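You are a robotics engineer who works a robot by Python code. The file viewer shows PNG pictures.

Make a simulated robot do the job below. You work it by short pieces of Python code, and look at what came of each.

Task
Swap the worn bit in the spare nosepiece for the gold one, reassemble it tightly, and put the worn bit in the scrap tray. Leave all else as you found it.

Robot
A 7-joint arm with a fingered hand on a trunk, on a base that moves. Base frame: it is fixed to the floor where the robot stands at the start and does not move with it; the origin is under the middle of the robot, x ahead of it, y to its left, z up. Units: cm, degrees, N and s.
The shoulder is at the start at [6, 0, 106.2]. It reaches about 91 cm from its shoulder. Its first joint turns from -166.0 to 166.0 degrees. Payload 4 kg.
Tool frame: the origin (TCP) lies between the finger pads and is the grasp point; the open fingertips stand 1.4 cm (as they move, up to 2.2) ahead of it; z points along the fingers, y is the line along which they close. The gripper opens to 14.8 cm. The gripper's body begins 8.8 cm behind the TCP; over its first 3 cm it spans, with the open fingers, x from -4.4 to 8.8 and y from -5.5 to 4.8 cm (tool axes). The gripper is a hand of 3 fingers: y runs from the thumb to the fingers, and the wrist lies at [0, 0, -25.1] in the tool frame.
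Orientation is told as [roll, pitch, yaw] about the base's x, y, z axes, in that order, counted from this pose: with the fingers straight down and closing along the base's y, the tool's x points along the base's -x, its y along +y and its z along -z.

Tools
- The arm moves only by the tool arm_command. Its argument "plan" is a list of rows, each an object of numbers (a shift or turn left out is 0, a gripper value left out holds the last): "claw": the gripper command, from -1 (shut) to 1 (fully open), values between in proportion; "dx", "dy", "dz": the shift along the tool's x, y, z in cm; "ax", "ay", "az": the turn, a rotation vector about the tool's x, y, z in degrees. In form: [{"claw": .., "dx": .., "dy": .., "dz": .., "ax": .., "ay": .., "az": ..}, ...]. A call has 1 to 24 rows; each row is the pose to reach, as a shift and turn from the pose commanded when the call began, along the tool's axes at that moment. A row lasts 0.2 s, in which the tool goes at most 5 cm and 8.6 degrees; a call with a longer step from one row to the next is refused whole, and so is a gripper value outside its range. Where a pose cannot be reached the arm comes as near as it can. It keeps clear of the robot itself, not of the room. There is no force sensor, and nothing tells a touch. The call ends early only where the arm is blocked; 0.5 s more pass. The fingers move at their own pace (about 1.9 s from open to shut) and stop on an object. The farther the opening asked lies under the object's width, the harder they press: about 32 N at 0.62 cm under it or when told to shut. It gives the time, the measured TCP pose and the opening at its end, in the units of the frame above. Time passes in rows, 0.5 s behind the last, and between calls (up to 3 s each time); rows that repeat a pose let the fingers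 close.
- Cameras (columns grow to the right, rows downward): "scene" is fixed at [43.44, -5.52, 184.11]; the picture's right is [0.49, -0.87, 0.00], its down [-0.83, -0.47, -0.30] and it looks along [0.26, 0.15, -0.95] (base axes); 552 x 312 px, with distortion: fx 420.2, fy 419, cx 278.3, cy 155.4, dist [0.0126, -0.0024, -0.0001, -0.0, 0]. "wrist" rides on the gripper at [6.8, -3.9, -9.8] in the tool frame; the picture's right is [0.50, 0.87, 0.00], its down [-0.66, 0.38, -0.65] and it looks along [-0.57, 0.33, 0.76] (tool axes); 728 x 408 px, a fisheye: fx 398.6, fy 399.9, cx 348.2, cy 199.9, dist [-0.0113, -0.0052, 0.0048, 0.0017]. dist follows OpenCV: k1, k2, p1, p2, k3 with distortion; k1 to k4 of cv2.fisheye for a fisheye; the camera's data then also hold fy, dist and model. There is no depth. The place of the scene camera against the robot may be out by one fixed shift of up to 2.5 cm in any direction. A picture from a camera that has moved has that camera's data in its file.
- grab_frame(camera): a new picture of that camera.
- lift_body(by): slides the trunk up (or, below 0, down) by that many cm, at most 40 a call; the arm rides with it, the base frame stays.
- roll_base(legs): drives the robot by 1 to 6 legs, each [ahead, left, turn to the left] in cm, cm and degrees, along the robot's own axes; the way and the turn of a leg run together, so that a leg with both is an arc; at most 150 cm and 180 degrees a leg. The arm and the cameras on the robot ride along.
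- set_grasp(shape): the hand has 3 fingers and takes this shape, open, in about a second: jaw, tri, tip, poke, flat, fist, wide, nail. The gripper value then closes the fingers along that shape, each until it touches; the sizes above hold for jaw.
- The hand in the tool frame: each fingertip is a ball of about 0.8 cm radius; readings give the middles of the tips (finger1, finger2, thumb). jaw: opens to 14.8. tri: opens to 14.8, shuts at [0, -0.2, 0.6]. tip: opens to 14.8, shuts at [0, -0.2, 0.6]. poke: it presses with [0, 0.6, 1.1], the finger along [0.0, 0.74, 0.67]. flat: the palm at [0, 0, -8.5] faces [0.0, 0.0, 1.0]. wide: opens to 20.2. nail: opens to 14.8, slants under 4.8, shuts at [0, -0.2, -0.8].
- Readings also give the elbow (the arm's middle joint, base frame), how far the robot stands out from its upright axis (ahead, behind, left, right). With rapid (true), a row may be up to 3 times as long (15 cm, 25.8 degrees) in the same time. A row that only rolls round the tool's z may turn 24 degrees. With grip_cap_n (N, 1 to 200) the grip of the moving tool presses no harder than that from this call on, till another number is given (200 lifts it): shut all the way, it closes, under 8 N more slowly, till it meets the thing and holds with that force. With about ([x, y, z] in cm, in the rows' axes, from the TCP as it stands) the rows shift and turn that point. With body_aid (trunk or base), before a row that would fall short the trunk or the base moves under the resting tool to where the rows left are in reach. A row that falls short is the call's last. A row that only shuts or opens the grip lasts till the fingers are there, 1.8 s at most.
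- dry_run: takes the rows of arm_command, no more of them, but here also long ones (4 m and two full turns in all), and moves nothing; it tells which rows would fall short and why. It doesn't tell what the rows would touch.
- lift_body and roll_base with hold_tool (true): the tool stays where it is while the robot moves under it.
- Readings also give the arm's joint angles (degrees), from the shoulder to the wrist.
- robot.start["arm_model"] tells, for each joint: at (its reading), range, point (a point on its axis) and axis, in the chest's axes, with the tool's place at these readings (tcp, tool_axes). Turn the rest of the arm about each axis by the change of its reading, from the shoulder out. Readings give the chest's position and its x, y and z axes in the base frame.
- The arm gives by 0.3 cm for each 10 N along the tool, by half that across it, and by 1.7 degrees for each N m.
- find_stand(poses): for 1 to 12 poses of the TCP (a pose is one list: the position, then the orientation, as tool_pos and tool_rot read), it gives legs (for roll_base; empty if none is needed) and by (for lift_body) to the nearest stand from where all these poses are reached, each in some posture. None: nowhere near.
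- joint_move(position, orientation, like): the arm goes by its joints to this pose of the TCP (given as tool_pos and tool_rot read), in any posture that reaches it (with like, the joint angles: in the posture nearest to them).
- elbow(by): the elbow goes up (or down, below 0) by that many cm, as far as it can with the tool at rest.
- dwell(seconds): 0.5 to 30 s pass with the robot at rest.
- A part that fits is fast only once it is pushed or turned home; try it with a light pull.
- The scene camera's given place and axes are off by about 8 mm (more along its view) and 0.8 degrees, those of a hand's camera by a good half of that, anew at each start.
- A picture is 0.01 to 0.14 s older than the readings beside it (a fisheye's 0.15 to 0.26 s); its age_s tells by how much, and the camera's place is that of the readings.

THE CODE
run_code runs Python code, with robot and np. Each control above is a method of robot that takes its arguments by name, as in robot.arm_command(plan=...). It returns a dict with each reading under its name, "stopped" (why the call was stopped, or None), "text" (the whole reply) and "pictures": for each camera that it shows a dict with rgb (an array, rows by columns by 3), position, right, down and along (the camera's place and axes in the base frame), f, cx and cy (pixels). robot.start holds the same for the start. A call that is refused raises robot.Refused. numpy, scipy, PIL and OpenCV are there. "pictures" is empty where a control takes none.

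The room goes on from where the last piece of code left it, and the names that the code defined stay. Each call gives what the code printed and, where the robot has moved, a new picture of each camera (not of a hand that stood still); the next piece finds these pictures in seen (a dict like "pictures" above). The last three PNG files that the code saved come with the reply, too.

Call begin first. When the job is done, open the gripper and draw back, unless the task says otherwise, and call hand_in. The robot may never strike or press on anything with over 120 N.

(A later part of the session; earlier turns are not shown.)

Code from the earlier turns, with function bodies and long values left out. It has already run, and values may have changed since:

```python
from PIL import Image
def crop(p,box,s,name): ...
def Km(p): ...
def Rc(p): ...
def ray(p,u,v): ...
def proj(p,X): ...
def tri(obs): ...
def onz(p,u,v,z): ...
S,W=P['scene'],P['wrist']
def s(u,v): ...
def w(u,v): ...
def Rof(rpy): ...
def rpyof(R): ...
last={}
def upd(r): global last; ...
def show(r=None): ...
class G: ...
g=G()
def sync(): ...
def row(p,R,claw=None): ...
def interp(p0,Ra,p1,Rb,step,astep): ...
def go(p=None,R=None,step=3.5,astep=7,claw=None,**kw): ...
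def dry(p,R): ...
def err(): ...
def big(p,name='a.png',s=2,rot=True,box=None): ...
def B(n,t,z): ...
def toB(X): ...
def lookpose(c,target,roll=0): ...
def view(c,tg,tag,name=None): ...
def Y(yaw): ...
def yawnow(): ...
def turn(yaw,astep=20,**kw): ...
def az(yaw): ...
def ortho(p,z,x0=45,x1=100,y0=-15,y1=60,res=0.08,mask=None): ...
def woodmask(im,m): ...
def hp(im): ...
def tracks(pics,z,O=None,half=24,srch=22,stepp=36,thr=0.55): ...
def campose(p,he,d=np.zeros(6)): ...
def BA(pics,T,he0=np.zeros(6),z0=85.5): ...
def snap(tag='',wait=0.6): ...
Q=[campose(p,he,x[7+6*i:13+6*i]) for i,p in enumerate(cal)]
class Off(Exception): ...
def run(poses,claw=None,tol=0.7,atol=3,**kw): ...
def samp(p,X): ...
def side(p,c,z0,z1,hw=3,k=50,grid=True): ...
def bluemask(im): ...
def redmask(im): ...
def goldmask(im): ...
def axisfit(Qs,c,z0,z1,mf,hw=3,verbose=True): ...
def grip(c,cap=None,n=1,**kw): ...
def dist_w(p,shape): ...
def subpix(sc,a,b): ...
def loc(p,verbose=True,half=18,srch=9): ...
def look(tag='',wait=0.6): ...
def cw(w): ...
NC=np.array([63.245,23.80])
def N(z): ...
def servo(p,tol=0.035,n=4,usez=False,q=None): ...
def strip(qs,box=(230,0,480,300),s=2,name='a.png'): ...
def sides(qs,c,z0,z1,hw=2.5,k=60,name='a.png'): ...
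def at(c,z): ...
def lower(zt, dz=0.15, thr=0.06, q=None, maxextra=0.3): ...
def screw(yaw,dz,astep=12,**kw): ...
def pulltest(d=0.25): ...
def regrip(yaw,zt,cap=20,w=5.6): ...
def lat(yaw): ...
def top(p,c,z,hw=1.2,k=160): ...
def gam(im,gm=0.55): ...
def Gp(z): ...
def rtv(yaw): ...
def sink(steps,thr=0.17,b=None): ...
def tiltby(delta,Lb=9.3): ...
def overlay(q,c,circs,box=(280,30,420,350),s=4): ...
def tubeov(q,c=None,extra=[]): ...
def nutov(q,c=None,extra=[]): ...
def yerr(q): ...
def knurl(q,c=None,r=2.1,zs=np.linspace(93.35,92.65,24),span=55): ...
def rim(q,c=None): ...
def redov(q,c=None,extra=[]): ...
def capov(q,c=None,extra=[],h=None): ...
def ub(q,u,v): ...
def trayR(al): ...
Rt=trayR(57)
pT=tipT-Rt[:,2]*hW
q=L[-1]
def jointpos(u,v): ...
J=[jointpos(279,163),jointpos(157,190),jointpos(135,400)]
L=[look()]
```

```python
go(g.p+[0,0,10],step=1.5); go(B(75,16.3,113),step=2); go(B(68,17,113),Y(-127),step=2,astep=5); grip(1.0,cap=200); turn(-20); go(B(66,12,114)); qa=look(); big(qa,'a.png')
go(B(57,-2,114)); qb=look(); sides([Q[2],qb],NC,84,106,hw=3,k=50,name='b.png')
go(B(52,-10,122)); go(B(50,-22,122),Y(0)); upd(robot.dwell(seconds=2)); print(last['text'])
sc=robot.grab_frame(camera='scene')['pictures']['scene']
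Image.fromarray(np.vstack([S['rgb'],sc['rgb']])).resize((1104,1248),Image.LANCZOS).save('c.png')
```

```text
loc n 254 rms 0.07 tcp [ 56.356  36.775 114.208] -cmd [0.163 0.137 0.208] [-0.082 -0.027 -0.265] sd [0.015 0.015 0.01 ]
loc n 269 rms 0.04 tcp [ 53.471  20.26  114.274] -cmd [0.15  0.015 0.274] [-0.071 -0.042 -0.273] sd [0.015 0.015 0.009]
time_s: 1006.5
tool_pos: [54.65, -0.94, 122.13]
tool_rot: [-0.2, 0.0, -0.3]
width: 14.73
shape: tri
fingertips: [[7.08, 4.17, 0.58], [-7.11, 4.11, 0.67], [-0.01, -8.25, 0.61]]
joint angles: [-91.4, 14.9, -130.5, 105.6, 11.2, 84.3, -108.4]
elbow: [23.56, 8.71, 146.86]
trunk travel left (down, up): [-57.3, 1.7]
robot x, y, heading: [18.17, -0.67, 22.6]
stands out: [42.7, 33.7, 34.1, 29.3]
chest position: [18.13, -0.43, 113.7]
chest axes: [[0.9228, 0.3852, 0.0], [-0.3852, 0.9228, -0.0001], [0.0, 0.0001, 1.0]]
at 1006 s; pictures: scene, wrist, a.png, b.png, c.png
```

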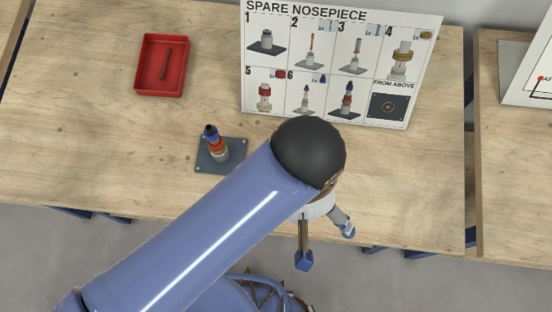

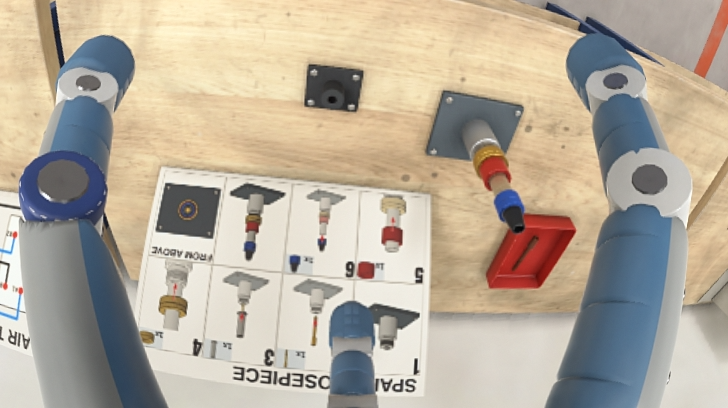

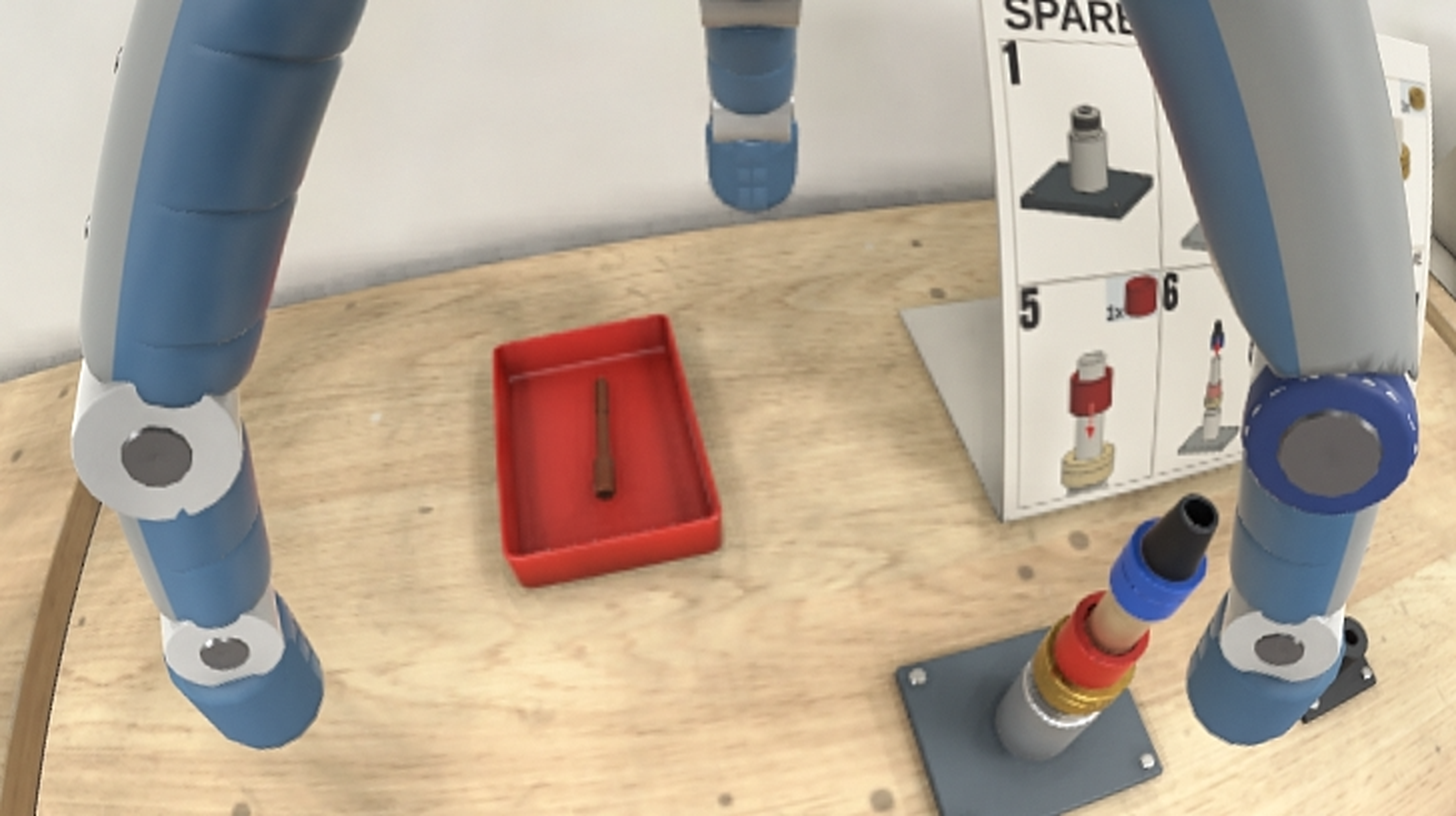

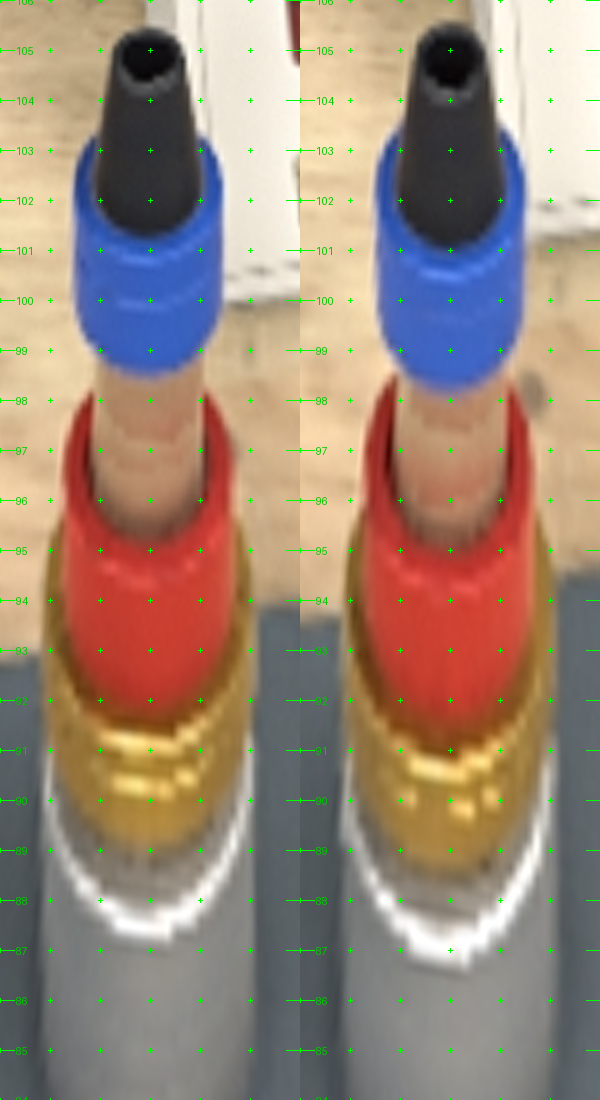

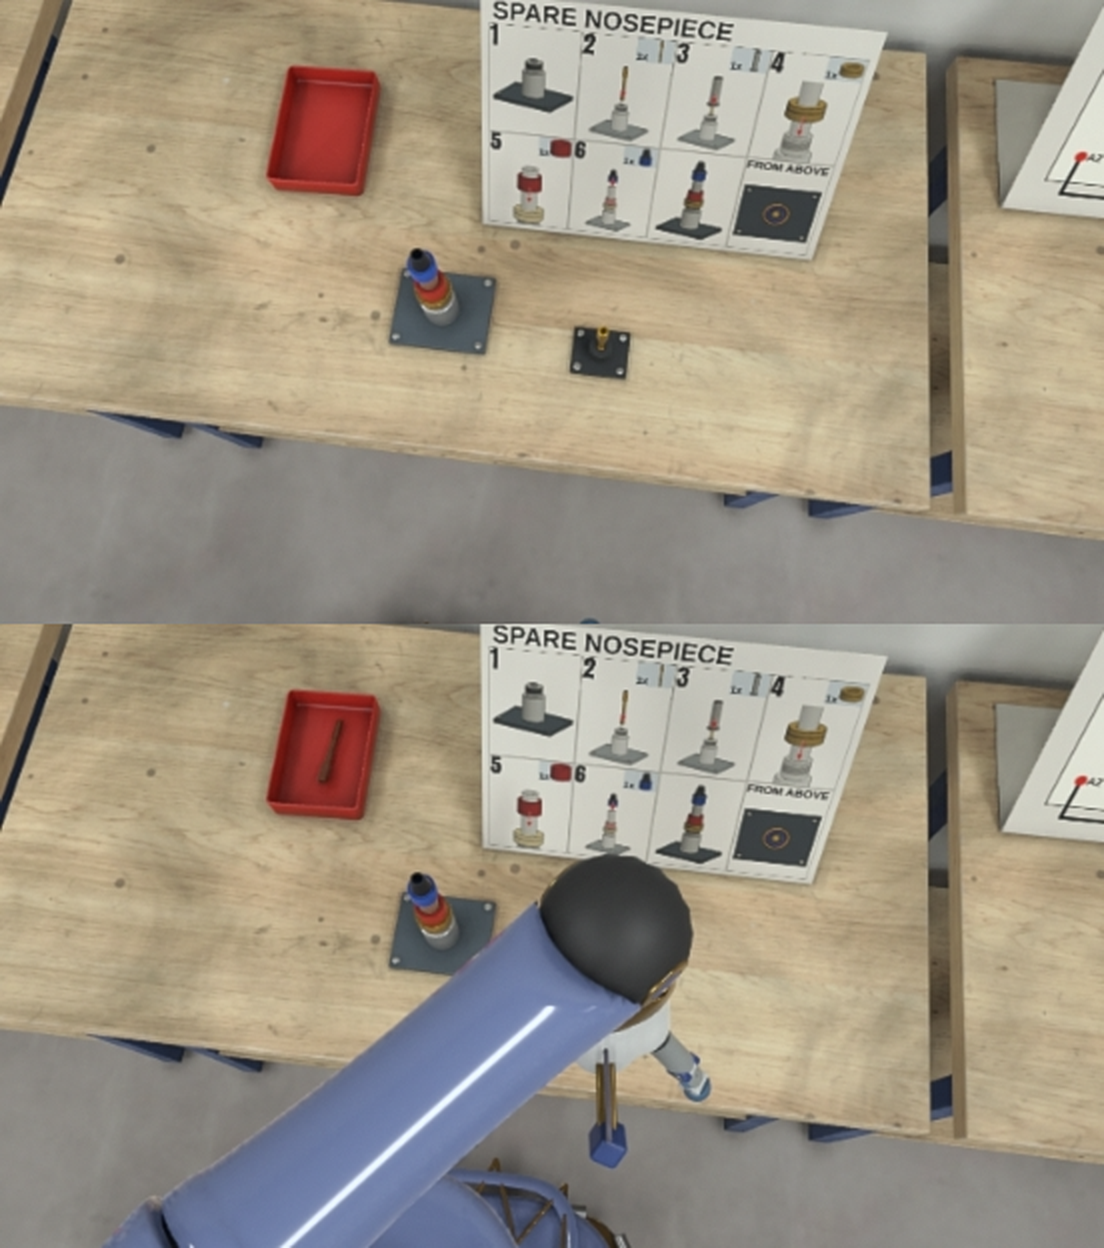

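Request:
hand_in()

```text
Handed in.
```

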